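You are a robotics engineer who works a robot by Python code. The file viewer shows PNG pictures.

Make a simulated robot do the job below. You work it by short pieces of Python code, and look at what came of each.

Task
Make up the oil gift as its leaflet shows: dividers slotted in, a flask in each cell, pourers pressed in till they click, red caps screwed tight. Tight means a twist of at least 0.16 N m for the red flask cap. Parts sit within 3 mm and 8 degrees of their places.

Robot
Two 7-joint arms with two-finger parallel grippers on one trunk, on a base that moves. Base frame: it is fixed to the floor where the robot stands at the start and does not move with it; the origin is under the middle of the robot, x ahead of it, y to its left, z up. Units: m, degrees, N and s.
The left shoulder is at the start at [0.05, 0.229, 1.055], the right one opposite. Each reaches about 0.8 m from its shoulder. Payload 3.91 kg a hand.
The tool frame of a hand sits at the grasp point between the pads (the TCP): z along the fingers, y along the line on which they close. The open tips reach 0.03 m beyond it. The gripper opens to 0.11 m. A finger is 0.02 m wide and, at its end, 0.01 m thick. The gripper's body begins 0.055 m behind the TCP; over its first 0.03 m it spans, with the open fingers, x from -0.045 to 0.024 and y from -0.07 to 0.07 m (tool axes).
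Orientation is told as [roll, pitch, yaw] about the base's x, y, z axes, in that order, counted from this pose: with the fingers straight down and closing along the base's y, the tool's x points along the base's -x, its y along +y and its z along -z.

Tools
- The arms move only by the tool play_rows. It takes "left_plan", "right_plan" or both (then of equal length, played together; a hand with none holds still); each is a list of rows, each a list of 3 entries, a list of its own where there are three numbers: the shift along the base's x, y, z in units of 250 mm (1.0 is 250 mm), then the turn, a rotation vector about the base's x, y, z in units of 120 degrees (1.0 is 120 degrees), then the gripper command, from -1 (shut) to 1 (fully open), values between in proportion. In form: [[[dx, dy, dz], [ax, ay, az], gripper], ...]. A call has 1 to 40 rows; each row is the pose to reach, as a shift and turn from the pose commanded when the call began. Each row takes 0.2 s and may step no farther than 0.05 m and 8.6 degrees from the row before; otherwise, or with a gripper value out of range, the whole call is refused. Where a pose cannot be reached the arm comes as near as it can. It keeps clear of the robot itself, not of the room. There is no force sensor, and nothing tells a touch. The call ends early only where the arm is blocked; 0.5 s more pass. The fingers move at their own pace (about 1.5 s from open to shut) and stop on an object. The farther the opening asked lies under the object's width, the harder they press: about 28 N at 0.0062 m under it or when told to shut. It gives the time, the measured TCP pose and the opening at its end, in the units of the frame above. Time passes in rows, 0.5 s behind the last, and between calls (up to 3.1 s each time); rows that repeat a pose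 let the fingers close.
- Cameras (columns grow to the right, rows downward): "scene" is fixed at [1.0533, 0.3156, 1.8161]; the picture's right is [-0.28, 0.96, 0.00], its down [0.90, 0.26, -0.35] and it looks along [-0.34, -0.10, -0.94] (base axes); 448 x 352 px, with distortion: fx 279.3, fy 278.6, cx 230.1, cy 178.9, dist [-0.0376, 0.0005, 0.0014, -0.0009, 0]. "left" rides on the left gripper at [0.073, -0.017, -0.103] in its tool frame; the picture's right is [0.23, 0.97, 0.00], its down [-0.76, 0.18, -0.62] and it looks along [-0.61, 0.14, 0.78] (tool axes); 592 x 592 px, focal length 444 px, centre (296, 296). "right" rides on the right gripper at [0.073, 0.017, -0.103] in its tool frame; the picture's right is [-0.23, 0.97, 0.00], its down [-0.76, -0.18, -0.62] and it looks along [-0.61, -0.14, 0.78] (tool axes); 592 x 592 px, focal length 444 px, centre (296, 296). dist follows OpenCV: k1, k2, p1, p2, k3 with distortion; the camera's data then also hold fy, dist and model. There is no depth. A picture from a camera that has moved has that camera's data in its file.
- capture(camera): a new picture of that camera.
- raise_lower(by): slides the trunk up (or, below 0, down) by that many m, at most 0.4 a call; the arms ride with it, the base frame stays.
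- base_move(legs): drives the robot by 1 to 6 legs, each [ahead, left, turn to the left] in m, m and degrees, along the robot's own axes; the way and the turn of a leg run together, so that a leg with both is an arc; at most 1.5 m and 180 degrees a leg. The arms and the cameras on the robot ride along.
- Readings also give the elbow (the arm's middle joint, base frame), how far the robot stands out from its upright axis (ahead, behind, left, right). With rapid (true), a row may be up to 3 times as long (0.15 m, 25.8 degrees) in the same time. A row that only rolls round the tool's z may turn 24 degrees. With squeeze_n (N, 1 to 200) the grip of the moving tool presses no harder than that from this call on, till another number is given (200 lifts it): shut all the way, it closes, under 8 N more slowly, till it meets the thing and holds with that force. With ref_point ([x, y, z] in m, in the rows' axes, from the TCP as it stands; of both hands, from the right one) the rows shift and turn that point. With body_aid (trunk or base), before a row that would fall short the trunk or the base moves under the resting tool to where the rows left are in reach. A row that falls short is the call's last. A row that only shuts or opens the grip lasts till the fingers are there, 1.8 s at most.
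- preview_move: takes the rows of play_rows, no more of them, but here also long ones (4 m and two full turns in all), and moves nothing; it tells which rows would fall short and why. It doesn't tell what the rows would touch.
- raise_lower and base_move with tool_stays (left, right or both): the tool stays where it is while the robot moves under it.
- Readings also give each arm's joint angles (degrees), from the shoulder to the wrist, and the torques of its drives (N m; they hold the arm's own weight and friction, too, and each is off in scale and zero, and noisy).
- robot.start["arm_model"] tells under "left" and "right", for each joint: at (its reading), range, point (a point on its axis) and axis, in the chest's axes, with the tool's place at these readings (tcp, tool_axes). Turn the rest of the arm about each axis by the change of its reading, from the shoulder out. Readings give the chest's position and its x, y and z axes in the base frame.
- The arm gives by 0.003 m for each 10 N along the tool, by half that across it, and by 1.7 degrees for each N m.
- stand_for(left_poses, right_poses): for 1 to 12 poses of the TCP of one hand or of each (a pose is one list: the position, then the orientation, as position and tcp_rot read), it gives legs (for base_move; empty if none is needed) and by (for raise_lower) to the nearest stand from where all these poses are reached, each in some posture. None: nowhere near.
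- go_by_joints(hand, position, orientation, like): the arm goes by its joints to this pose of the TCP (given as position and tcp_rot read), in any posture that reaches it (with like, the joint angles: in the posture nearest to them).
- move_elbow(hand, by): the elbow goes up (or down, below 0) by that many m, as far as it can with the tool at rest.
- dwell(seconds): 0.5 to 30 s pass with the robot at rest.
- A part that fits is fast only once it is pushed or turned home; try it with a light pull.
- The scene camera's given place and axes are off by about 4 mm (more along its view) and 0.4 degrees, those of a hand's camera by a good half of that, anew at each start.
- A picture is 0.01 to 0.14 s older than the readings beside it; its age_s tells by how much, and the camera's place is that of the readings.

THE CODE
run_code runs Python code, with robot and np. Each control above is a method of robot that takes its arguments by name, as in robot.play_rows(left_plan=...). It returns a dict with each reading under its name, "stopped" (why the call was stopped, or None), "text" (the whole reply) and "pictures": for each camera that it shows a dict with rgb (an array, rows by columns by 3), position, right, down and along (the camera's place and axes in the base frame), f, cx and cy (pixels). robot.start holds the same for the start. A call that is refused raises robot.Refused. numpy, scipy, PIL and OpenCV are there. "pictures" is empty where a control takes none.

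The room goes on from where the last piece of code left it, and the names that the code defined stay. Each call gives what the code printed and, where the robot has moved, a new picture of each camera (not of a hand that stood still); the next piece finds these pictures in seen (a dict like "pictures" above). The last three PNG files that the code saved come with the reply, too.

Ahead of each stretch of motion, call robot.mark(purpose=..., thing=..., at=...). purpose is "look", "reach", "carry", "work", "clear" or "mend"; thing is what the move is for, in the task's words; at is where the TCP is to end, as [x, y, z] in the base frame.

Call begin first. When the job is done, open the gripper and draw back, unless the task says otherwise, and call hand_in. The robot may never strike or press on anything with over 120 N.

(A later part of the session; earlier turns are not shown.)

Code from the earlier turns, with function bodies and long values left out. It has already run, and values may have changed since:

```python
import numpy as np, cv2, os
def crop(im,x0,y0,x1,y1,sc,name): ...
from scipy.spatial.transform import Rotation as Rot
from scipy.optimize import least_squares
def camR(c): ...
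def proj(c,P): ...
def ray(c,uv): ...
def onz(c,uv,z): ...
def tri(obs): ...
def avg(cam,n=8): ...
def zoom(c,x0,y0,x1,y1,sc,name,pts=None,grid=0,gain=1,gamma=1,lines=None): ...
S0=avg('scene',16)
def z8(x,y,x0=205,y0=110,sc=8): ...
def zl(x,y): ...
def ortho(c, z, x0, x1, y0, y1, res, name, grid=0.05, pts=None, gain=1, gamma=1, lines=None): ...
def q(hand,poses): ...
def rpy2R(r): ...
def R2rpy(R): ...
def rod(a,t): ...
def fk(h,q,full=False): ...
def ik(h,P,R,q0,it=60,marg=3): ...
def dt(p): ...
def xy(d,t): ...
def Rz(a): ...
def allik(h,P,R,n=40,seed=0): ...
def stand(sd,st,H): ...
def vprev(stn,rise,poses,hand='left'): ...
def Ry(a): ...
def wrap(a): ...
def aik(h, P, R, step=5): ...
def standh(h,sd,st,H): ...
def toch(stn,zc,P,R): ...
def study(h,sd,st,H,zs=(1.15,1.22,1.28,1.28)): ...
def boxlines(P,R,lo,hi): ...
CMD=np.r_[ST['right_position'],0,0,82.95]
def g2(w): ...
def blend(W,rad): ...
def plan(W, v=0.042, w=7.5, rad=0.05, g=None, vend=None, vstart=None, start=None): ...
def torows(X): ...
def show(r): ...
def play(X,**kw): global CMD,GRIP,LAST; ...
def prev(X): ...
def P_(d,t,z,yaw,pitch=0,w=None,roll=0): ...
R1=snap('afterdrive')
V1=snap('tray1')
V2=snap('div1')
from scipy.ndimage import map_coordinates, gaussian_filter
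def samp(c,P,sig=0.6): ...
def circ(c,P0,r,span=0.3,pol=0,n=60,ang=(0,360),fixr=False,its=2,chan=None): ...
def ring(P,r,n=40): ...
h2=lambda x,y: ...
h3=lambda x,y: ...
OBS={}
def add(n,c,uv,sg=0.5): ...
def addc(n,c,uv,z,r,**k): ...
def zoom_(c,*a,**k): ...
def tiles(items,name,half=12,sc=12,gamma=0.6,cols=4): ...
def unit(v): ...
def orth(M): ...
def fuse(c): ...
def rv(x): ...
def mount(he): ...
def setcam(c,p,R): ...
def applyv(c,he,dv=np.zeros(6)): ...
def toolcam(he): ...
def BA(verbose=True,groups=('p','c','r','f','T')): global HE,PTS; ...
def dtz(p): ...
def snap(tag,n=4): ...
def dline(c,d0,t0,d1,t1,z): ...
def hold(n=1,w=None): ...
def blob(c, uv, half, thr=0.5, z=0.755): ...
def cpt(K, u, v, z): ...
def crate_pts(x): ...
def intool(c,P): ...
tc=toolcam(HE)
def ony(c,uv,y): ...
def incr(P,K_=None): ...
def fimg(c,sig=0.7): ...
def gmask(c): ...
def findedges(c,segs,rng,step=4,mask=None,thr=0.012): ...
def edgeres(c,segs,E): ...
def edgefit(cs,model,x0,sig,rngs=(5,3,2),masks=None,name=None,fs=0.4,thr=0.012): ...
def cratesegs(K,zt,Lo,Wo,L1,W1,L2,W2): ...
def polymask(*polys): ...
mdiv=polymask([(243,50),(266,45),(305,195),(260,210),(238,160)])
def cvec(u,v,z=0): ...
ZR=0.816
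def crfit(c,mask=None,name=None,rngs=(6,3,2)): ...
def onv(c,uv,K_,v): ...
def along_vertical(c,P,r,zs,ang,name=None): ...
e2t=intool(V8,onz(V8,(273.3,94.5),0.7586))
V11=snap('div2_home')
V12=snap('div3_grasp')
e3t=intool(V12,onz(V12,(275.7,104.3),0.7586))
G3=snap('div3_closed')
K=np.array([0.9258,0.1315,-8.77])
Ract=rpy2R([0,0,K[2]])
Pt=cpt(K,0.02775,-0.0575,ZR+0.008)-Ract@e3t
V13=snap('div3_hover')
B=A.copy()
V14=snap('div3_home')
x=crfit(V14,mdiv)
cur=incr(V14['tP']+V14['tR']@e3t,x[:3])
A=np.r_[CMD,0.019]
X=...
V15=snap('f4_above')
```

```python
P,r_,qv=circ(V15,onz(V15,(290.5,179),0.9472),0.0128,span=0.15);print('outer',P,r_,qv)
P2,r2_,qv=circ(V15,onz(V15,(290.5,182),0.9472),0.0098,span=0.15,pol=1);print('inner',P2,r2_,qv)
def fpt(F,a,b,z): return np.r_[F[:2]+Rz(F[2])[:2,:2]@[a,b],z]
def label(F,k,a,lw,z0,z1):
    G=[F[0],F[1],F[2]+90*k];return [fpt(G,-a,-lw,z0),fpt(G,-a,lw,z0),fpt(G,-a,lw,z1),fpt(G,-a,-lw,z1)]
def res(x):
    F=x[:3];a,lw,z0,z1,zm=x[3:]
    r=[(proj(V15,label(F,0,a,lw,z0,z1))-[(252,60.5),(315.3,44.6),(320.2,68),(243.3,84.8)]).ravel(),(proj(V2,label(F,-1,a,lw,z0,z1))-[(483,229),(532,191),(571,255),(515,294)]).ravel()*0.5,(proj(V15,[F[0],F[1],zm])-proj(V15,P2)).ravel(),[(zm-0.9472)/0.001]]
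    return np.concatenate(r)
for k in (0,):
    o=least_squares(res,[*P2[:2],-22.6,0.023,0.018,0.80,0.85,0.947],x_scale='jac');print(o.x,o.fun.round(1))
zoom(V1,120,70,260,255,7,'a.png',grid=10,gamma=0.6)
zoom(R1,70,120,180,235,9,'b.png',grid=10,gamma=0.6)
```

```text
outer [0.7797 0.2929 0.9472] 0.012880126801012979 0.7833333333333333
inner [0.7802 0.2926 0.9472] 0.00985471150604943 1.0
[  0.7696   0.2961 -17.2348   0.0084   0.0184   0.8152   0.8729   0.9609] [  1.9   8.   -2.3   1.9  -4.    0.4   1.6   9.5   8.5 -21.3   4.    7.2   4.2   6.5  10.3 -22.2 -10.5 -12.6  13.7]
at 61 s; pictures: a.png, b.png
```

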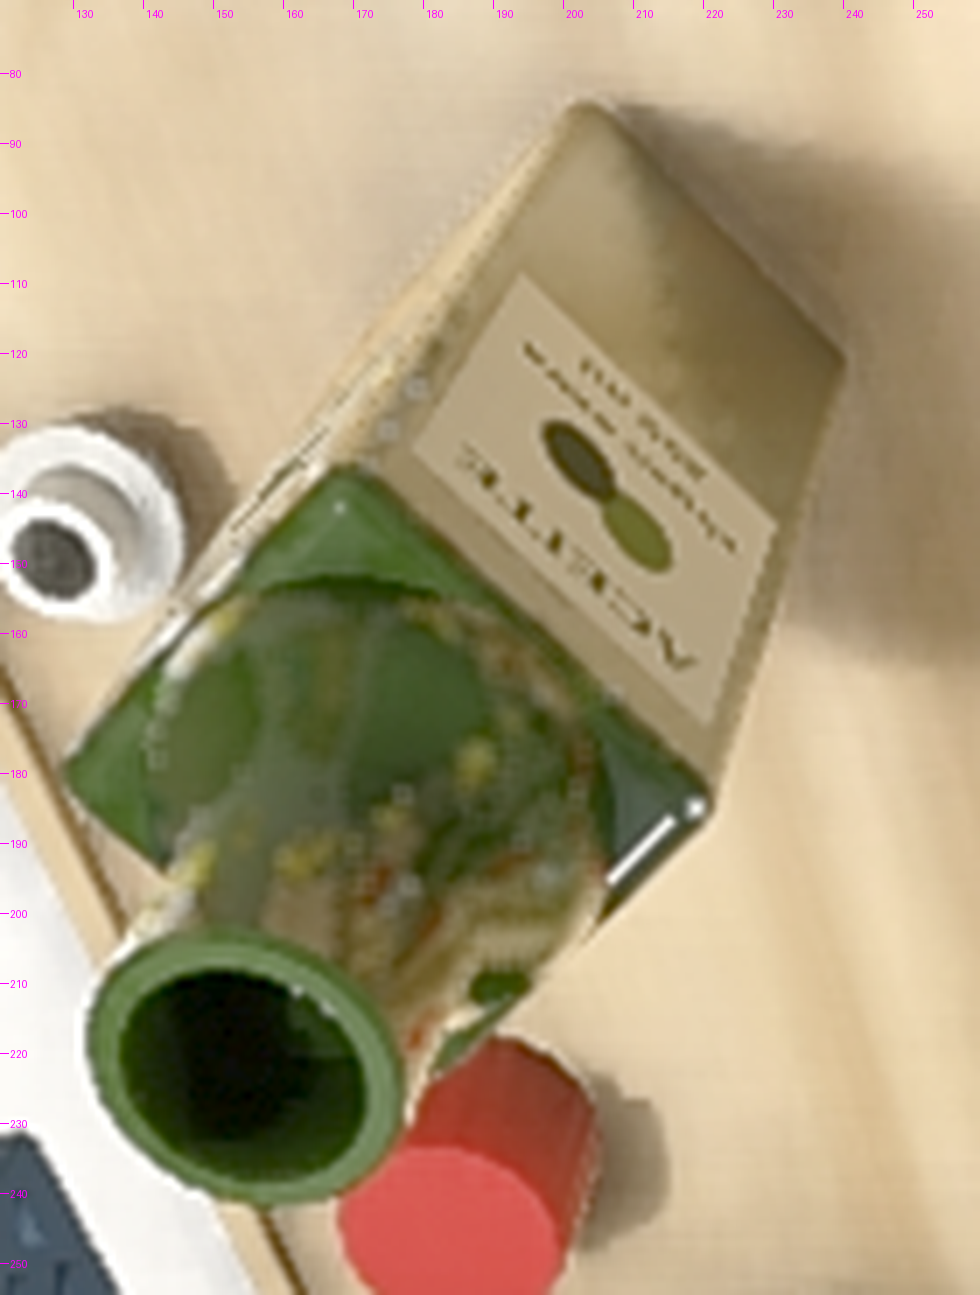

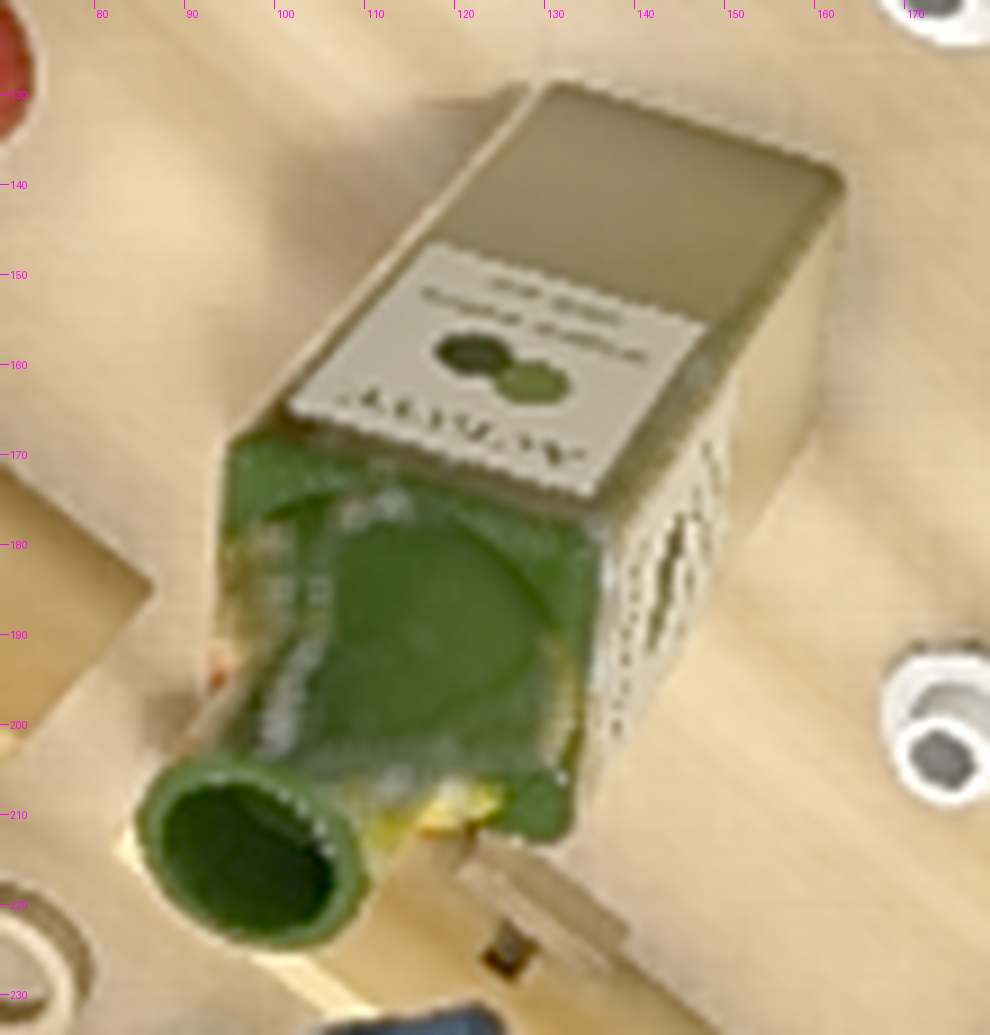

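```python
def res(x):
    F=x[:3];a,lw,z0,z1,zm=x[3:8];G=x[8:11]
    r=[(proj(V15,label(F,0,a,lw,z0,z1))-[(252,60.5),(315.3,44.6),(320.2,68),(243.3,84.8)]).ravel(),(proj(V2,label(F,0,a,lw,z0,z1))-[(483,229),(532,191),(571,255),(515,294)]).ravel()*0.5,(proj(V15,[F[0],F[1],zm])-proj(V15,P2)).ravel(),[(zm-0.9472)/0.001]]
    r+=[(proj(R1,label(G,0,a,lw,z0,z1))-[(118.5,146.3),(148.3,155.5),(135.6,174.5),(101.5,165)]).ravel(),(proj(V1,label(G,2,a,lw,z0,z1))-[(194,108.5),(230.7,144.5),(221,173.3),(178.3,134)]).ravel()]
    r+=[(proj(c,[G[0],G[1],zm])[0]-u) for c,u,_ in OBS['f2'][:2]]
    return np.concatenate(r)
o=least_squares(res,[*P2[:2],-22.6,0.023,0.018,0.80,0.85,0.947,0.448,0.469,50],x_scale='jac');print(o.x,o.fun.round(1))
FA,FLW,FZ0,FZ1,FZM=o.x[3:8];F4=o.x[:3].copy();F2=o.x[8:11].copy()
def flasklines(F,a,zb,zn,dz=0):
    L=[[fpt(F,*p,z+dz) for p in [(-a,-a),(-a,a),(a,a),(a,-a),(-a,-a)]] for z in (0.758,zb)]
    L+=[ring([F[0],F[1],z+dz],r) for z,r in ((FZM,0.0129),(zn,0.0129),(zb,a-0.001))];return L
zoom(V1,120,70,260,255,7,'a.png',grid=10,gamma=0.6,lines=[proj(V1,l) for l in flasklines(F2,FA,0.885,0.915)])
zoom(V15,220,15,360,220,6,'b.png',grid=10,gamma=0.6,lines=[proj(V15,l) for l in flasklines(F4,FA,0.885,0.915)])
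F1=np.array([*xy(0.5695,0.092),-24])
zoom(V2,0,40,160,380,4,'c.png',grid=10,gamma=0.6,lines=[proj(V2,l) for l in flasklines(F1,FA,0.885,0.915)])
```

```text
[  0.78     0.2926 -23.6141   0.0239   0.018    0.8292   0.885    0.9473   0.4477   0.4693  50.7526] [ 0.6 -0.1  0.3  0.6 -0.7 -0.6 -0.4  0.4  0.5 -0.1 -0.1 -0.5  1.  -0.  -0.1 -0.2 -0.3 -0.3  0.1 -0.9 -0.1 -0.3  0.2 -0.6 -0.1  0.3 -0.7  0.2 -0.4 -0.3 -0.2 -0.2  0.4
  0.2 -0.4 -0.4 -0.1  0.   0.3]
at 61 s; pictures: a.png, b.png, c.png
```

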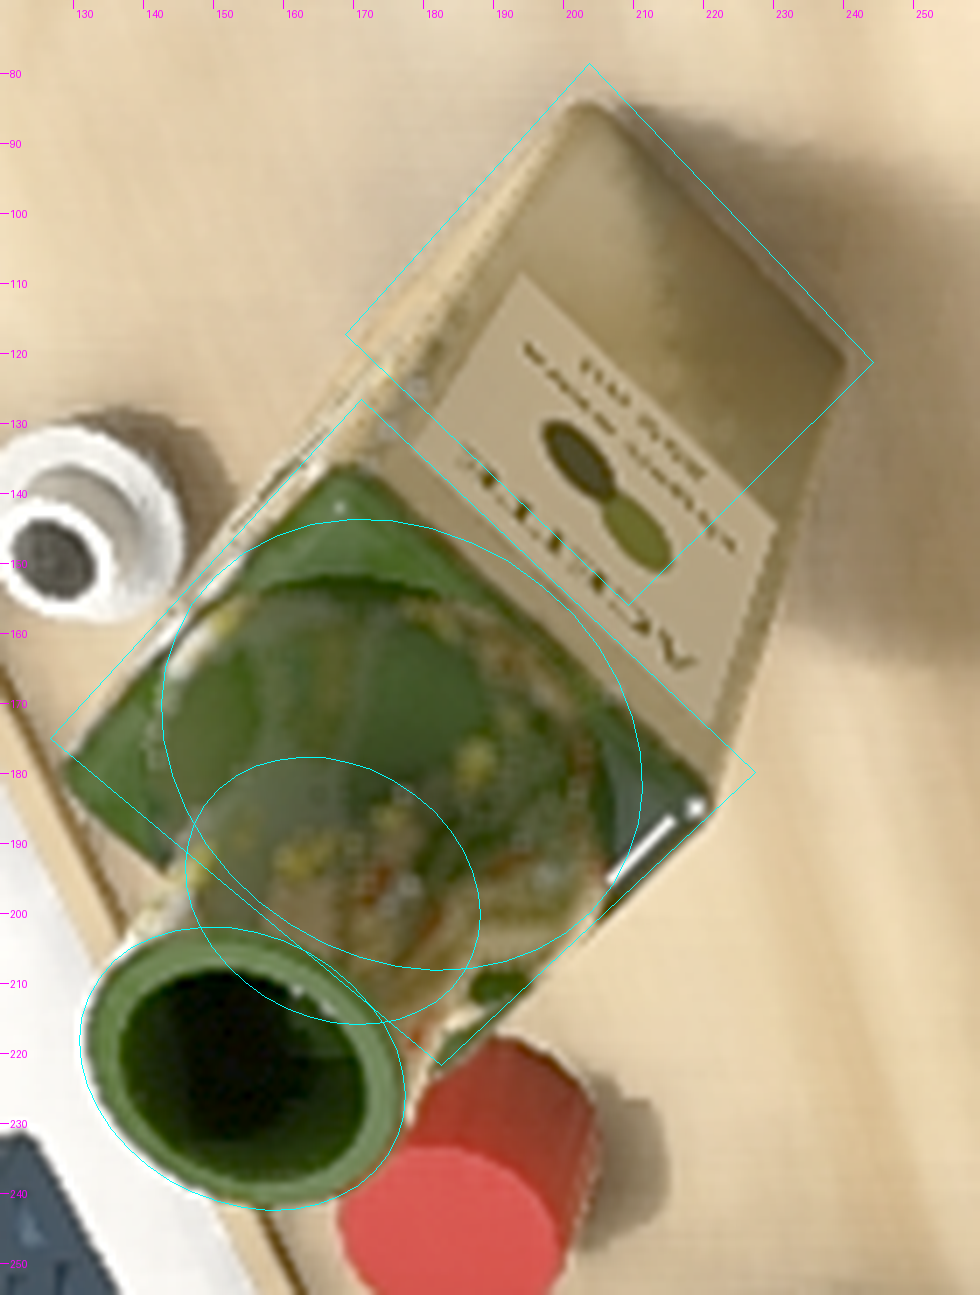

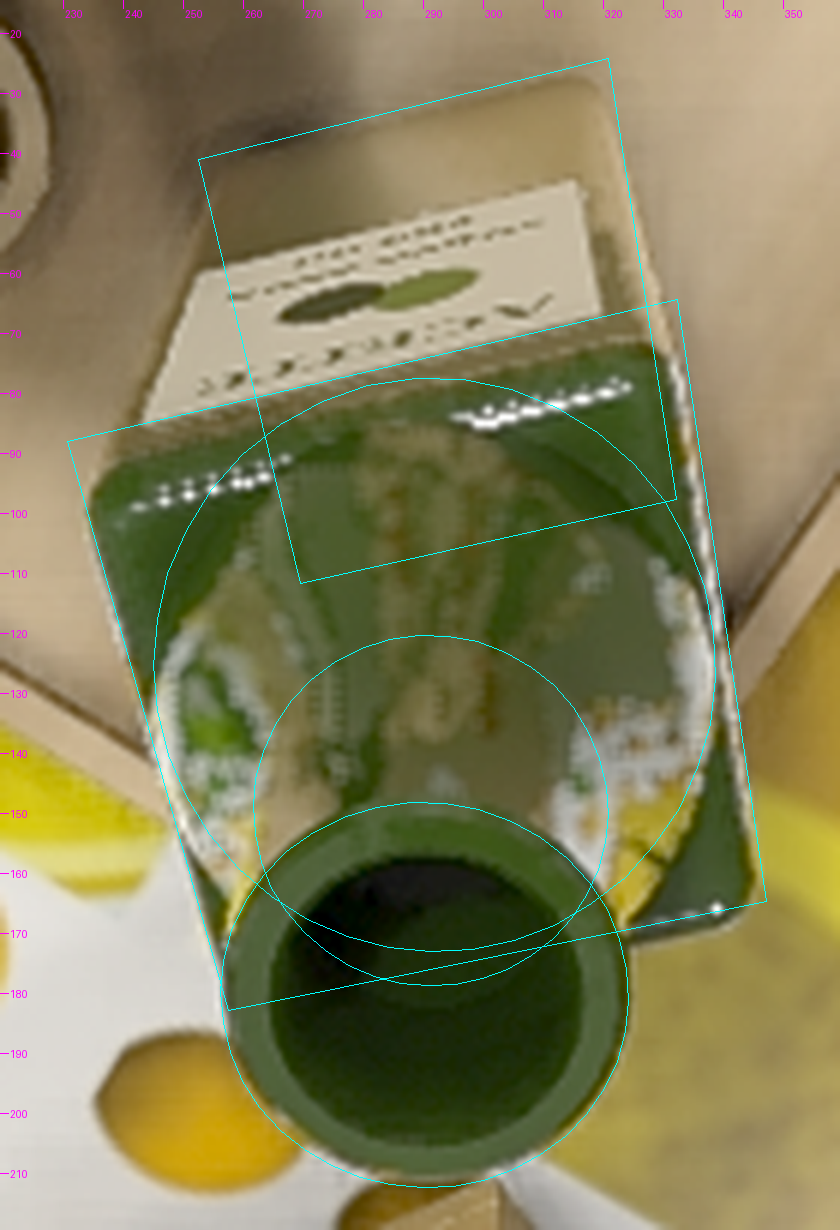

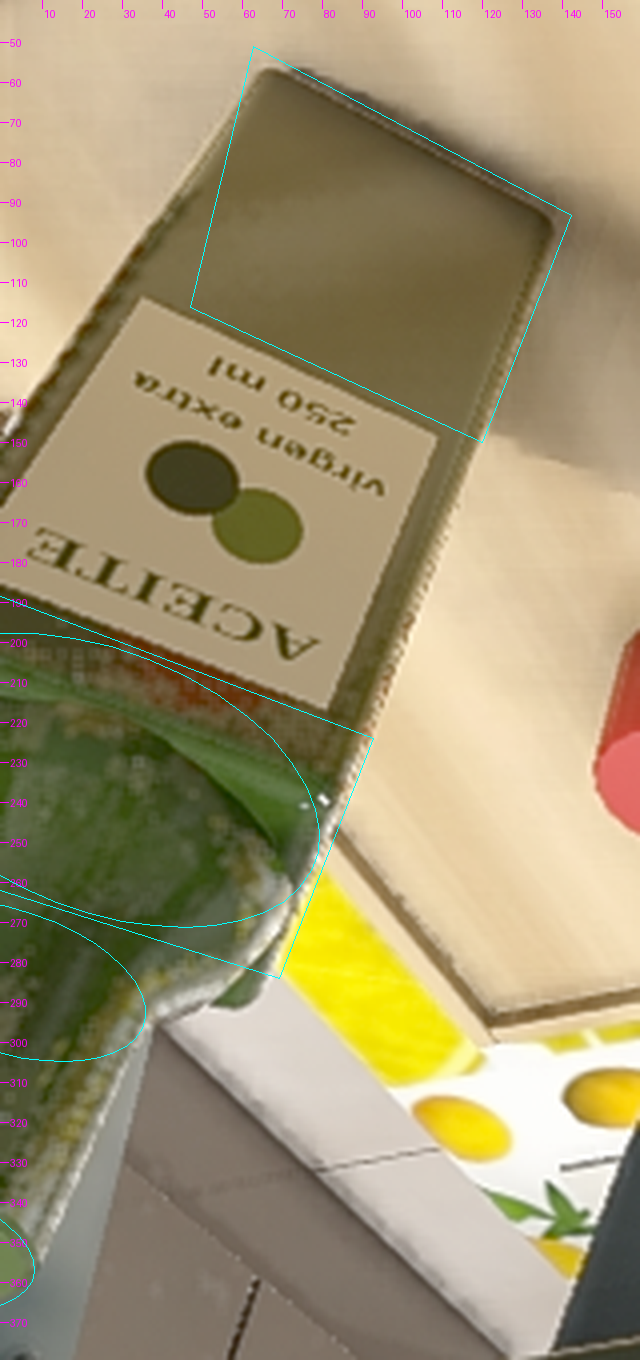

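```python
FH=FZM-0.758
def flR(x): return Rz(x[3])@Rot.from_euler('xy',x[4:6],degrees=True).as_matrix()
def flsegs(x,ks=(0,)):
    R=flR(x);S=[]
    for k in ks:
        c4=[x[:3]+R@Rz(90*k)@[-FA,b,z-FZM] for b,z in ((-FLW,FZ0),(FLW,FZ0),(FLW,FZ1),(-FLW,FZ1))]
        S+=[(c4[i],c4[(i+1)%4],'edge') for i in range(4)]
    return S
def flaskfit(c,x0,sig,name=None,rngs=(5,3,2),ang=(0,360)):
    x0=np.array(x0,float);sig=np.array(sig,float)
    Pm,r,qv=circ(c,x0[:3],0.00985,span=0.3,pol=1,its=3,ang=ang);um=proj(c,Pm)[0];print('  mouth r %.2f q %.2f'%(r*1000,qv),'off',((Pm-x0[:3])*1000).round(1))
    x=x0.copy();x[:2]=Pm[:2] if sig[4]<0.1 else x[:2]
    c['_m']=gmask(c)
    for rng in rngs:
        E=findedges(c,flsegs(x),rng,step=2,thr=0.01)
        f=lambda z:np.r_[edgeres(c,flsegs(x0+z*sig),E),(proj(c,(x0+z*sig)[:3])[0]-um)*2*min(1,qv+.1),z*0.4]
        o=least_squares(f,(x-x0)/sig,loss='cauchy',f_scale=0.3*rng);x=x0+o.x*sig
    r=o.fun[:len(E)];print('  flask n',len(E),'in',int((np.abs(r)<.7).sum()),'med',np.median(np.abs(r)).round(2),'x',x)
    if name:
        R=flR(x);a=0.023;bot=[x[:3]+R@[p,q_,-FH] for p,q_ in [(-a,a),(-a,-a),(a,-a),(a,a),(-a,a)]]
        zoom(c,170,0,420,330,4,name,gamma=0.7,grid=20,lines=[proj(c,s_[:2]) for s_ in flsegs(x)]+[proj(c,ring(x[:3],.00985)),proj(c,bot)])
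    return x
def flbottom(x): return x[:3]+flR(x)@[0,0,-FH]
STAND=[.003,.003,.0003,3,.03,.03]
xf=flaskfit(V15,[*F4[:2],FZM,F4[2],0,0],STAND)
def cell(i,j,z,K_=None): return cpt(K if K_ is None else K_,0.0553*i,0.0277*j,z)
def grab_flask(xf,cab):
    robot.mark(purpose='reach',thing='flask',at=[float(xf[0]),float(xf[1]),0.952])
    e=cab['tP']-cab['cmd'][:3]
    T=np.r_[xf[0]-0.5*e[0],xf[1]-0.5*e[1],0.952,0,0,xf[3]]
    X=plan([np.r_[T[:2],0.985,T[3:],0.042],np.r_[T,0.036]],v=0.02,rad=0.01,vend=0.006)
    play(np.r_[X,[np.r_[T,0]]]);g=snap('fl_closed')
    return g
G=grab_flask(xf,V15)
xg=flaskfit(G,xf,[.001,.001,.0003,1,.3,.3],name='a.png')
print('mouth in tool',intool(G,xg[:3]),'bottom',intool(G,flbottom(xg)))
```

```text
mouth r 9.84 q 1.00 off [0.2 0.  0. ]
  flask n 88 in 88 med 0.08 x [  0.7803   0.2927   0.9474 -23.2594   0.0109   0.2636]
t 62.9 pos [0.7799, 0.2927, 0.9512] rot [0.0, -0.3, -23.8] open 0.0254 | err mm [-0.6  0.4 -0.8] rot [ 0.  -0.3 -0.5]
  q [74.6, 98.7, -89.6, 98.4, -90.2, 75.1, -73.7] tq [4.72, 4.71, 6.05, 0.73, -0.06, 0.01, 0.02] elbow [ 0.671 -0.261] 1.2186 chest [0.1838, 0.0489, 1.2122]
 view fl_closed TCP-cmd mm [-1.  -0.2 -0.2] rpy-cmd [ 0.02 -0.31 -0.39]
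  mouth r 9.88 q 0.90 off [ 0.  -0.9  0. ]
  flask n 119 in 119 med 0.06 x [  0.7803   0.2918   0.9474 -23.37     0.058    0.168 ]
mouth in tool [-0.0008 -0.      0.0044] bottom [0.0007 0.0001 0.1937]
at 63 s; pictures: scene, right, a.png
```

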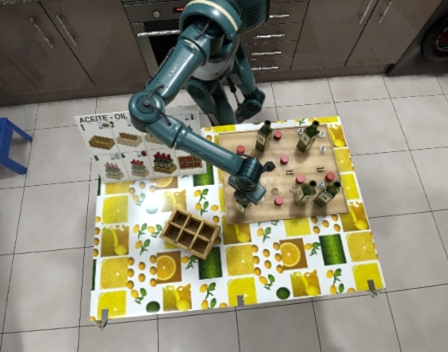

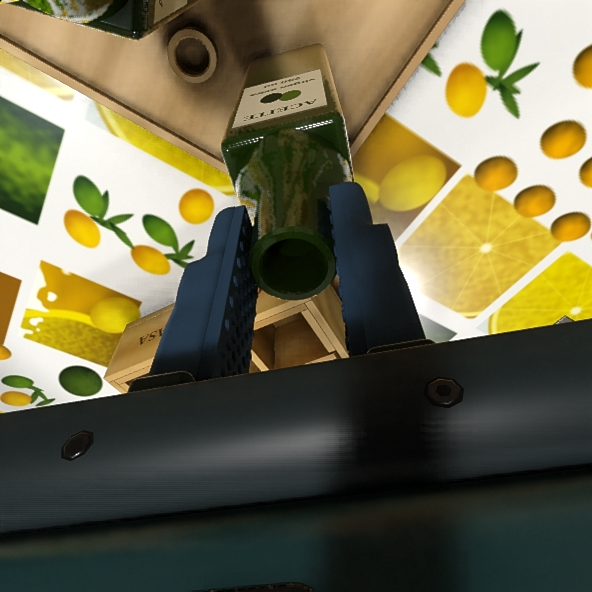

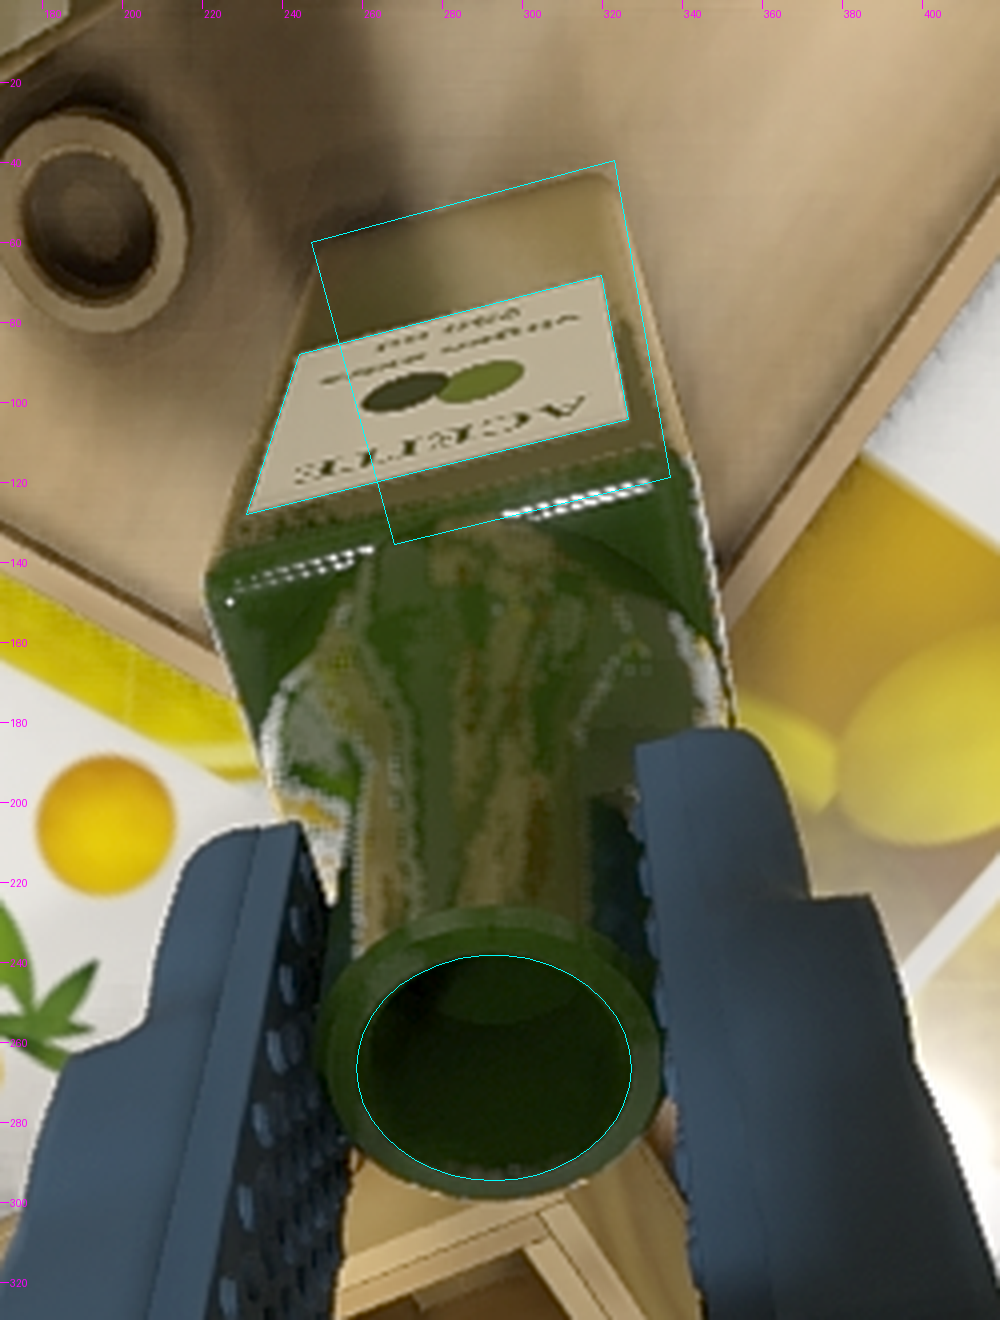

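```python
def inhand(c,x): return intool(c,x[:3]),c['tR'].T@flR(x)
def fromhand(c,H):
    R=c['tR']@H[1];e=Rot.from_matrix(R).as_euler('ZYX',degrees=True);return np.r_[c['tP']+c['tR']@H[0],e[0],e[2],e[1]]
def hover_pose(H,i,j,zb,yaw=None):
    Rf=Rz(K[2] if yaw is None else yaw);Rt=Rf@H[1].T;mouth=cell(i,j,zb+FH);P=mouth-Rt@H[0];return np.r_[P,R2rpy(Rt)]
def flmask(c,x):
    R=flR(x);a=0.024;pts=proj(c,[x[:3]+R@[p,q_,z] for p in (-a,a) for q_ in (-a,a) for z in (-FH,-0.05)]+list(ring(x[:3],.014,8)))
    return polymask(cv2.convexHull(pts.astype(np.float32))[:,0])
PLACED=[]
def placedmask(c):
    m=np.zeros((592,592),bool)
    for i,j in PLACED:
        x=np.r_[cell(i,j,0.76+FH),K[2],0,0];R=flR(x);a=.024
        P=np.array([x[:3]+R@[p,q_,z] for p in (-a,a) for q_ in (-a,a) for z in (ZR-x[2],-0.05)]+list(ring(x[:3],.014,8)))
        P=P[(P-c['position'])@c['along']>0.02];m|=polymask(cv2.convexHull(np.clip(proj(c,P),-2000,2000).astype(np.float32))[:,0])
    return m
def hovercheck(c,H,i,j):
    x=flaskfit(c,fromhand(c,H),[.0005,.0005,.0005,1.5,1,1],name='a.png')
    kx=crfit(c,flmask(c,x)|placedmask(c),name='b.png',rngs=(4,2))
    b=incr(flbottom(x),kx[:3]);m=incr(x[:3],kx[:3]);t=np.array([0.0553*i,0.0277*j])
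    print('  bottom off mm',((b[:2]-t)*1000).round(1),'above rim',round((b[2]-kx[3])*1000,1),'mouth off',((m[:2]-t)*1000).round(1),'yaw off',round(x[3]-kx[2],2))
    return x,kx,b[:2]-t,m[:2]-t
H=inhand(G,xg);T=hover_pose(H,-1,1,0.825);print(T)
robot.mark(purpose='carry',thing='flask',at=[float(T[0]),float(T[1]),0.954])
X=plan([np.r_[CMD[:2],1.035,CMD[3:]],np.r_[T[:2],1.035,T[3:]],T],v=0.03,rad=[0.04,0.012],vstart=0.005,vend=0.004);prev(X)
play(X);V16=snap('f4_hover')
xh,kx,bo,mo=hovercheck(V16,H,-1,1)
```

```text
[ 0.9439  0.0728  1.0187 -0.0367 -0.4739 -9.0441]
17 rows; every row is in reach
t 66.6 pos [0.9458, 0.0719, 1.0181] rot [0.0, -0.4, -8.9] open 0.0254 | err mm [ 1.9 -0.9 -0.6] rot [0.  0.1 0.1]
  q [86.8, 116.7, -90.4, 69.2, -87.8, 87.0, -135.6] tq [-1.02, 1.24, 7.32, 0.06, -0.05, 0.12, 0.02] elbow [ 0.605 -0.335] 1.2223 chest [0.1848, 0.0505, 1.214]
 view f4_hover TCP-cmd mm [ 1.3 -0.3 -0.4] rpy-cmd [0.05 0.1  0.1 ]
  mouth r 10.80 q 0.62 off [ 1.1 -0.3  0. ]
  flask n 122 in 122 med 0.05 x [ 0.9442  0.0732  1.019  -8.6899 -0.3634 -0.2985]
  edgefit n 210 inliers 200 med 0.13
  crate [ 0.9251  0.1311 -8.7339  0.8154]
  bottom off mm [-0.2  1. ] above rim 14.3 mouth off [1. 0.] yaw off 0.04
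at 67 s; pictures: scene, right, a.png, b.png
```

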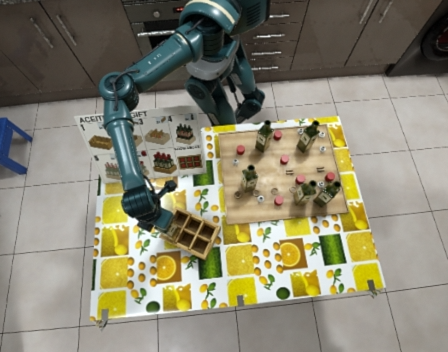

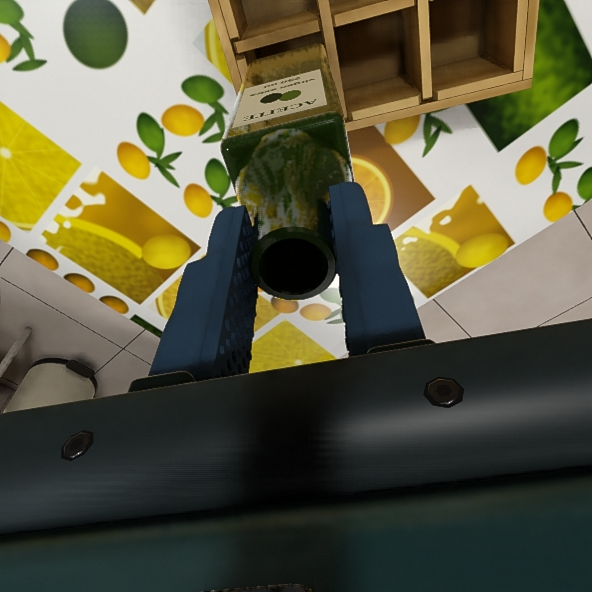

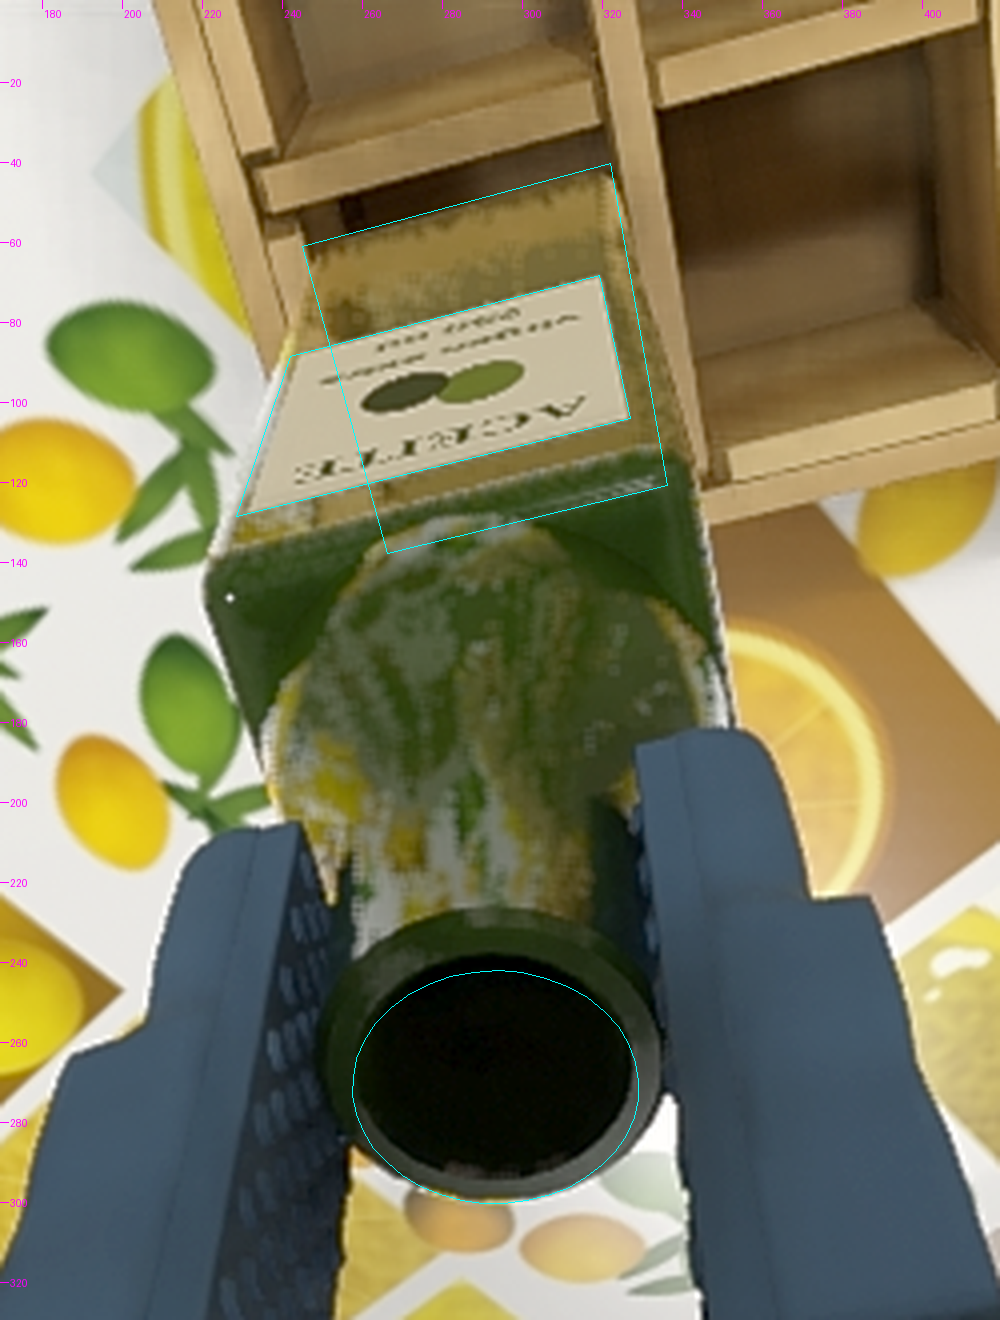

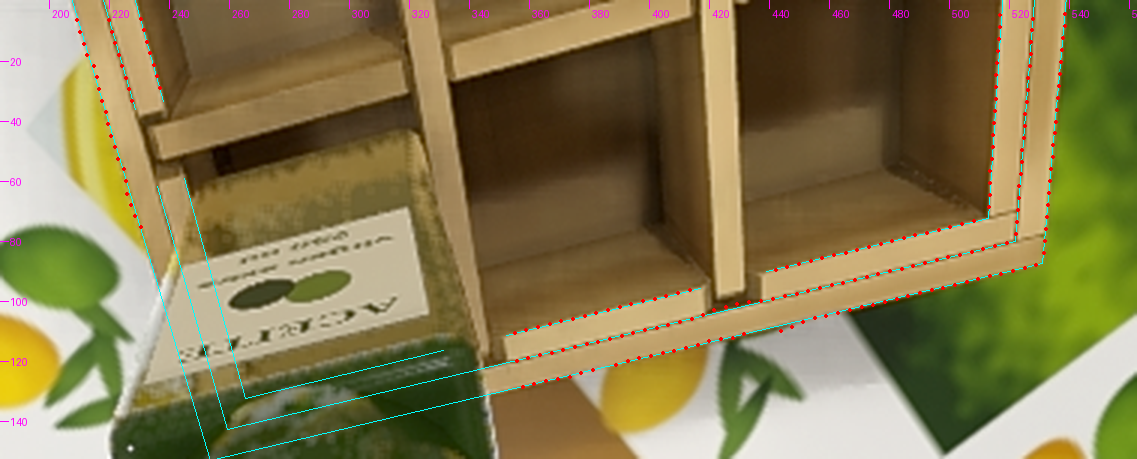

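```python
def labelshift(g,xg,c):
    R=flR(xg);pts=proj(g,[xg[:3]+R@[-FA,b,z-FZM] for b,z in ((-FLW+.002,FZ0+.003),(FLW-.002,FZ0+.003),(FLW-.002,FZ1-.002),(-FLW+.002,FZ1-.002))])
    m=np.zeros((592,592),np.uint8);cv2.fillPoly(m,[pts.round().astype(np.int32)],1)
    a=cv2.GaussianBlur(g['rgb'].mean(2).astype(np.float32),(0,0),0.8);b=cv2.GaussianBlur(c['rgb'].mean(2).astype(np.float32),(0,0),0.8)
    yy,xx=np.nonzero(m);A=a[yy,xx];A=(A-A.mean())/A.std()
    def f(s_):
        B=map_coordinates(b,[yy+s_[1],xx+s_[0]],order=1);return (B-B.mean())/B.std()-A
    best=min(((np.mean(f((u,v))**2),u,v) for u in range(-10,11) for v in range(-10,11)))
    o=least_squares(f,[best[1]+.01,best[2]+.01],diff_step=None);return o.x,1-np.mean(o.fun**2)/2
def hovercheck(c,g,xg,i,j):
    sh,cc=labelshift(g,xg,c);x=fromhand(c,inhand(g,xg))
    kx=crfit(c,flmask(c,x)|placedmask(c),rngs=(4,2))
    b=incr(flbottom(x),kx[:3]);m=incr(x[:3],kx[:3]);t=np.array([0.0553*i,0.0277*j])
    print('  label shift px',sh.round(2),round(cc,3),'| bottom off mm',((b[:2]-t)*1000).round(1),'above rim',round((b[2]-kx[3])*1000,1),'mouth off',((m[:2]-t)*1000).round(1),'yaw off',round(x[3]-kx[2],2))
    return x,kx,b[:2]-t,m[:2]-t,sh
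xh,kx,bo,mo,sh=hovercheck(V16,G,xg,-1,1)
def lower_flask(c,xh,kx,bo,mo):
    zb=flbottom(xh)[2]-kx[3]   # bottom above rim
    A=CMD.copy();A[:3]+=cvec(-bo[0],-bo[1],-(zb-0.004));A[5]-=(xh[3]-kx[2])*(abs(xh[3]-kx[2])>0.4)
    B=A.copy();B[2]=CMD[2]-zb-0.056-0.0008
    robot.mark(purpose='carry',thing='flask',at=[float(v) for v in B[:3]])
    play(plan([A,B],v=0.011,rad=0.002,vstart=0.004,vend=0.003));return snap('fl_down')
assert np.abs(sh).max()<0.7 and np.abs(bo).max()<0.003
V17=lower_flask(V16,xh,kx,bo,mo)
xh,kx,bo,mo,sh=hovercheck(V17,G,xg,-1,1)
```

```text
edgefit n 213 inliers 203 med 0.13
  crate [ 0.9251  0.1311 -8.7364  0.8154]
  label shift px [0.   0.03] 0.996 | bottom off mm [0.6 1.6] above rim 9.2 mouth off [0.4 1.9] yaw off 0.06
t 68.5 pos [0.9435, 0.0722, 0.9565] rot [0.0, -0.6, -9.0] open 0.0254 | err mm [ 1.3 -0.2  3.8] rot [ 0.  -0.1  0. ]
  q [90.1, 115.6, -103.7, 68.3, -85.3, 76.8, -135.8] tq [-1.93, 0.79, 4.63, 0.07, 0.13, 0.18, 0.07] elbow [ 0.609 -0.331] 1.2108 chest [0.1841, 0.0491, 1.2138]
 view fl_down TCP-cmd mm [0.3 0.1 3.8] rpy-cmd [ 0.07 -0.16  0.04]
  edgefit n 258 inliers 245 med 0.14
  crate [ 0.9253  0.1319 -8.7088  0.8167]
  label shift px [-0.21 -0.24] 0.988 | bottom off mm [-0.6 -0.2] above rim -53.8 mouth off [-0.8 -0.8] yaw off -0.02
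at 69 s; pictures: scene, right
```

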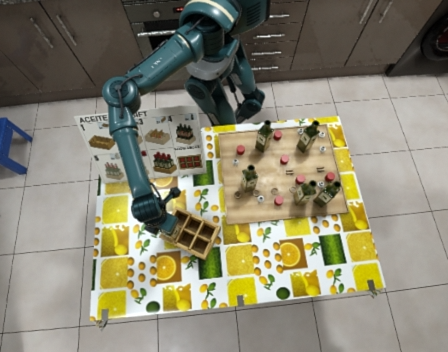

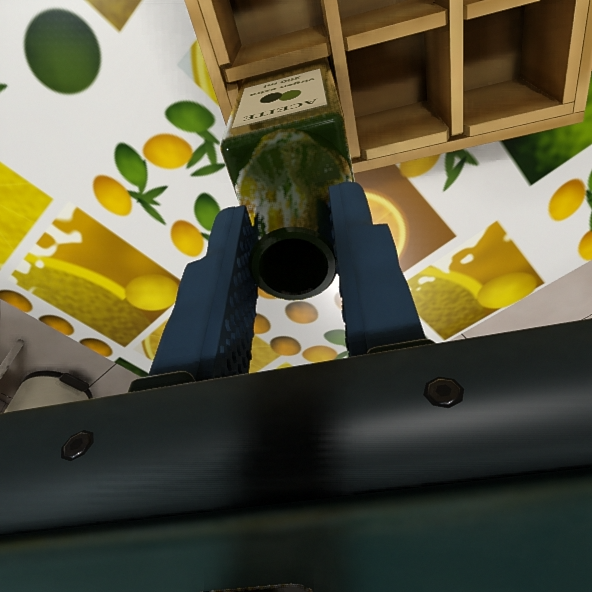

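```python
def next_flask(ij,Fx,via=None):
    PLACED.append(ij)
    robot.mark(purpose='clear',thing='flask',at=[float(CMD[0]),float(CMD[1]),1.0])
    A=np.r_[CMD,0.036];A[2]+=0.002;play([A])
    if Fx is None: return
    robot.mark(purpose='reach',thing='flask',at=[float(Fx[0]),float(Fx[1]),0.952])
    W=[np.r_[CMD[:2],1.02,CMD[3:],0.036]]+(via or [])+[np.r_[Fx[:2],1.005,0,0,Fx[2],0.05]]
    X=plan(W,rad=[0.03]+[0.08]*len(via or []),vstart=0.008);prev(X);play(X)
    return snap('fl_above')
def mouth(c,P0,r=0.00985):
    # dark bore against the lip: try a few starts, keep the best circle of the known radius
    best=None
    for dx in (-.003,0,.003):
        for dy in (-.003,0,.003):
            P,rr,qv=circ(c,np.array(P0)+[dx,dy,0],r,span=0.2,pol=1,its=3,fixr=True,n=48)
            a=np.linspace(0,2*np.pi,48,endpoint=False);U=np.c_[np.cos(a),np.sin(a),0*a]
            sc=np.mean(np.minimum(samp(c,P+U*(r+.0008)).mean(1)-samp(c,P+U*(r-.0008)).mean(1),0.12))*qv
            if best is None or sc>best[0]: best=(sc,P,qv)
    return best[1],best[2]
def flaskfit(c,x0,sig,name=None,rngs=(5,3,2)):
    x0=np.array(x0,float);sig=np.array(sig,float)
    Pm,qv=mouth(c,x0[:3]);um=proj(c,Pm)[0];print('  mouth q %.2f'%qv,'off',((Pm-x0[:3])*1000).round(1))
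    x=x0.copy();x[:2]=Pm[:2];x0[:2]=Pm[:2]
    for rng in rngs:
        E=findedges(c,flsegs(x),rng,step=2,thr=0.01)
        f=lambda z:np.r_[edgeres(c,flsegs(x0+z*sig),E),z*0.4,np.repeat((proj(c,(x0+z*sig)[:3])[0]-um)*min(1,qv+.1),6)]
        o=least_squares(f,(x-x0)/sig,loss='cauchy',f_scale=0.3*rng);x=x0+o.x*sig
    r=o.fun[:len(E)];print('  flask n',len(E),'in',int((np.abs(r)<.7).sum()),'med',np.median(np.abs(r)).round(2),'x',x)
    if name:
        R=flR(x);a=0.023;bot=[x[:3]+R@[p,q_,-FH] for p,q_ in [(-a,a),(-a,-a),(a,-a),(a,a),(-a,a)]]
        zoom(c,170,0,420,330,3,name,gamma=0.7,grid=20,lines=[proj(c,s_[:2]) for s_ in flsegs(x)]+[proj(c,ring(x[:3],.00985)),proj(c,bot)])
    return x
F3=np.r_[xy(0.740,0.010),-53.1]
Va=next_flask((-1,1),F3)
xf=flaskfit(Va,[*F3[:2],FZM,F3[2],0,0],STAND,name='a.png')
```

```text
t 69.3 pos [0.9423, 0.0722, 0.9529] rot [0.0, -0.6, -9.0] open 0.0356 | err mm [ 0.1 -0.2 -1.8] rot [ 0.  -0.1  0. ]
  q [90.0, 115.8, -103.8, 68.6, -85.2, 76.7, -135.7] tq [-1.22, 0.38, 5.27, -0.34, 0.0, 0.1, 0.02] elbow [ 0.608 -0.331] 1.2095 chest [0.1847, 0.0502, 1.2137]
13 rows; every row is in reach
t 72.9 pos [0.6817, 0.2869, 1.0041] rot [0.2, 0.0, -53.1] open 0.0495 | err mm [-0.7  0.4 -0.9] rot [0.2 0.  0. ]
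  q [81.3, 102.3, -85.7, 119.9, -90.7, 85.4, -26.1] tq [3.86, 3.28, 5.61, 0.91, -0.02, 0.12, 0.05] elbow [ 0.66  -0.277] 1.2178 chest [0.1859, 0.0492, 1.2098]
 view fl_above TCP-cmd mm [-1.6  0.1 -0.3] rpy-cmd [ 0.12 -0.01 -0.05]
  mouth q 0.98 off [-0.9  0.2  0. ]
  flask n 89 in 84 med 0.13 x [  0.6815   0.2867   0.9474 -51.9339   0.0086   0.1298]
at 73 s; pictures: scene, right, a.png
```

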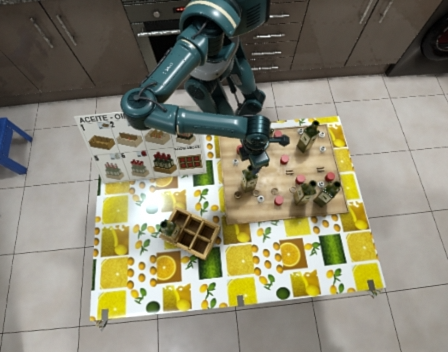

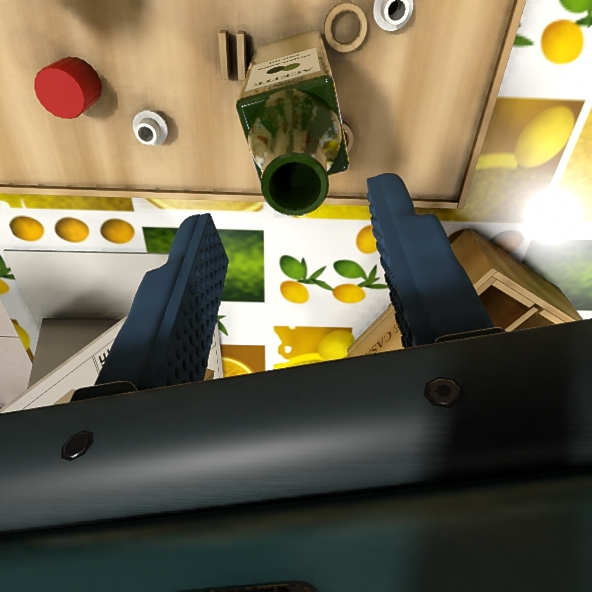

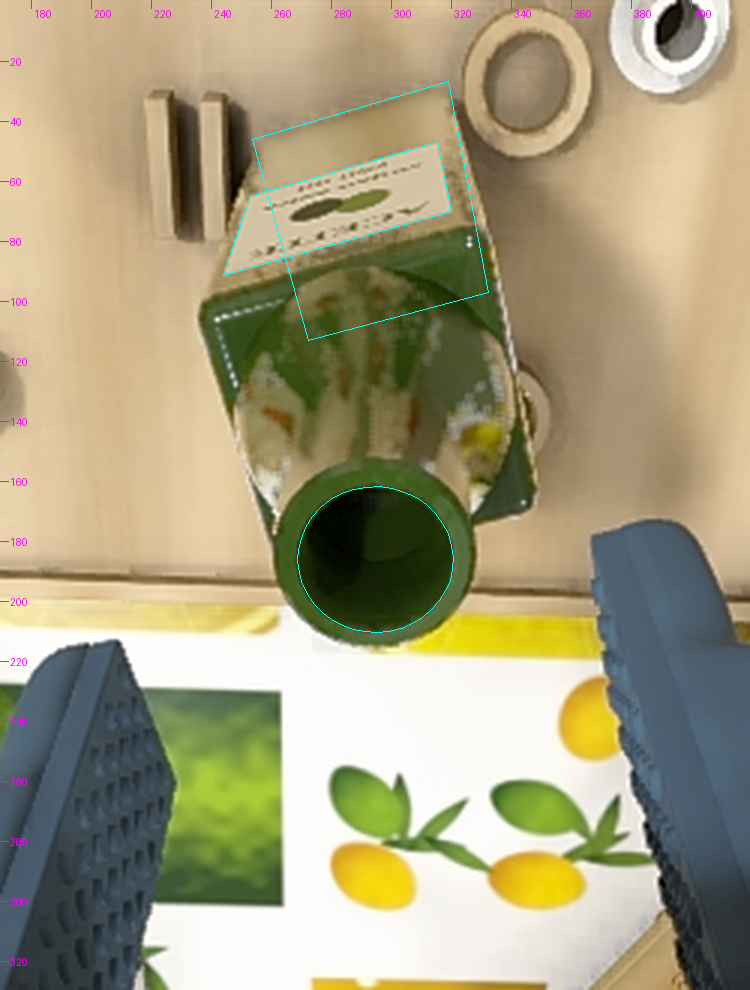

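```python
def do_flask(xf,Va,i,j,via=None):
    global G,xg,Vh,Vd
    G=grab_flask(xf,Va);assert 0.023<G['open']<0.028
    xg=flaskfit(G,xf,[.001,.001,.0003,1,.3,.3]);H=inhand(G,xg)
    print('  mouth in tool',intool(G,xg[:3]),'bottom',intool(G,flbottom(xg)))
    T=hover_pose(H,i,j,0.825)
    robot.mark(purpose='carry',thing='flask',at=[float(T[0]),float(T[1]),0.956])
    ap=np.r_[T[:3]+(cvec(0.03,-0.03) if j<0 else cvec(0.05,0.0)),T[3:]];ap[2]=1.033
    W=(via(CMD,T) if via else [np.r_[CMD[:2],1.035,CMD[3:]]])+[ap,np.r_[T[:2],1.03,T[3:]],T]
    X=plan(W,v=0.032,rad=[0.04]*(len(W)-3)+[0.03,0.008],vstart=0.005,vend=0.003);prev(X);play(X);Vh=snap('fl_hover')
    xh,kx,bo,mo,sh=hovercheck(Vh,G,xg,i,j)
    assert np.abs(sh).max()<0.7 and np.abs(bo).max()<0.004
    xh[2]-=0.0
    Vd=lower_flask(Vh,xh,kx,bo,mo);xh,kx,bo,mo,sh=hovercheck(Vd,G,xg,i,j)
    assert flbottom(xh)[2]-kx[3]<-0.052
    return kx
def lower_flask(c,xh,kx,bo,mo):
    zb=flbottom(xh)[2]-kx[3]
    A=CMD.copy();A[:3]+=cvec(-bo[0],-bo[1],-(zb-0.004));A[5]-=(xh[3]-kx[2])*(abs(xh[3]-kx[2])>0.4)
    B=A.copy();B[2]=G['cmd'][2]+0.0022
    play(plan([A,B],v=0.011,rad=0.002,vstart=0.004,vend=0.003));return snap('fl_down')
kx=do_flask(xf,Va,-1,-1)
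for n,p in dict(f1=(500,101),f2=(885,105),f3=(369,461),f4=(321,679),f5=(862,586),f6=(1057,593)).items(): print(n,onz(S0,z8(*p),FZM))
for n,c,a,b in [('f5',V1,h2(884,222),h2(976,194)),('f6',V1,h2(888,70),h2(925,5)),('f1',V2,(66.5,56.5),(137.5,95)),('f5',R1,h3(50,606),h3(127,658)),('f6',R1,h3(148,733),h3(232,738))]:
    a=onz(c,a,.761);b=onz(c,b,.761);print(n,a,b,np.degrees(np.arctan2(*(b-a)[[1,0]]))%90)
```

```text
t 74.6 pos [0.6811, 0.2862, 0.9513] rot [0.1, -0.1, -52.0] open 0.0255 | err mm [-1.2 -0.4 -0.7] rot [ 0.1 -0.1 -0.1]
  q [76.0, 100.4, -91.2, 118.4, -95.2, 75.6, -26.3] tq [3.56, 3.08, 5.05, 0.82, 0.03, 0.17, 0.05] elbow [ 0.667 -0.272] 1.2178 chest [0.1859, 0.0493, 1.2098]
 view fl_closed TCP-cmd mm [-1.1 -1.1  0.1] rpy-cmd [ 0.11 -0.12 -0.09]
  mouth q 0.79 off [ 0.  -1.5  0. ]
  flask n 111 in 111 med 0.07 x [  0.6815   0.2853   0.9475 -51.7711   0.1412   0.1156]
  mouth in tool [-0.0003  0.0001  0.0046] bottom [0.0004 0.0001 0.1938]
17 rows; every row is in reach
t 78.5 pos [0.8895, 0.0811, 1.0176] rot [-0.2, -0.2, -9.2] open 0.0255 | err mm [-0.1  0.  -1.2] rot [-0.2  0.  -0.2]
  q [86.0, 124.2, -89.4, 86.6, -87.8, 87.5, -125.5] tq [-2.0, 1.46, 7.35, 0.05, -0.03, 0.05, -0.01] elbow [ 0.572 -0.357] 1.2209 chest [0.1863, 0.0492, 1.2102]
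 view fl_hover TCP-cmd mm [-0.6  0.2 -0.6] rpy-cmd [-0.15  0.12 -0.21]
  edgefit n 307 inliers 294 med 0.18
  crate [ 0.9256  0.1319 -8.7266  0.815 ]
  label shift px [-0.05 -0.03] 0.999 | bottom off mm [-0.8 -0.8] above rim 9.4 mouth off [-0.3 -0.4] yaw off -0.25
t 80.5 pos [0.891, 0.0812, 0.9548] rot [-0.1, -0.2, -9.2] open 0.0255 | err mm [ 0.4 -0.5  0.6] rot [-0.1  0.  -0.2]
  q [89.5, 122.6, -102.1, 84.9, -88.7, 77.6, -125.8] tq [-1.58, 0.39, 5.17, 0.38, -0.13, -0.08, 0.05] elbow [ 0.576 -0.355] 1.2075 chest [0.1852, 0.0507, 1.212]
 view fl_down TCP-cmd mm [-0.3  0.   1.4] rpy-cmd [-0.09  0.09 -0.13]
  edgefit n 343 inliers 323 med 0.23
  crate [ 0.9259  0.1324 -8.6576  0.8156]
  label shift px [-0.07 -0.04] 0.996 | bottom off mm [-0.4  0.2] above rim -53.8 mouth off [-0.1  0.5] yaw off -0.24
f1 [0.4917 0.2992 0.9473]
f2 [0.4454 0.4679 0.9473]
f3 [0.6795 0.2856 0.9473]
f4 [0.7785 0.2905 0.9473]
f5 [0.6784 0.4968 0.9473]
f6 [0.6592 0.5761 0.9473]
f5 [0.653  0.5093 0.761 ] [0.6883 0.5265 0.761 ] 25.934374909991284
f6 [0.6339 0.5655 0.761 ] [0.6403 0.5885 0.761 ] 74.5881391183812
f1 [0.4841 0.3287 0.761 ] [0.5226 0.3108 0.761 ] 65.10369466111382
f5 [0.668  0.4711 0.761 ] [0.6521 0.5074 0.761 ] 23.649615417664535
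f6 [0.6717 0.5471 0.761 ] [0.6324 0.5649 0.761 ] 65.62718813661297
at 80 s; pictures: scene, right
```

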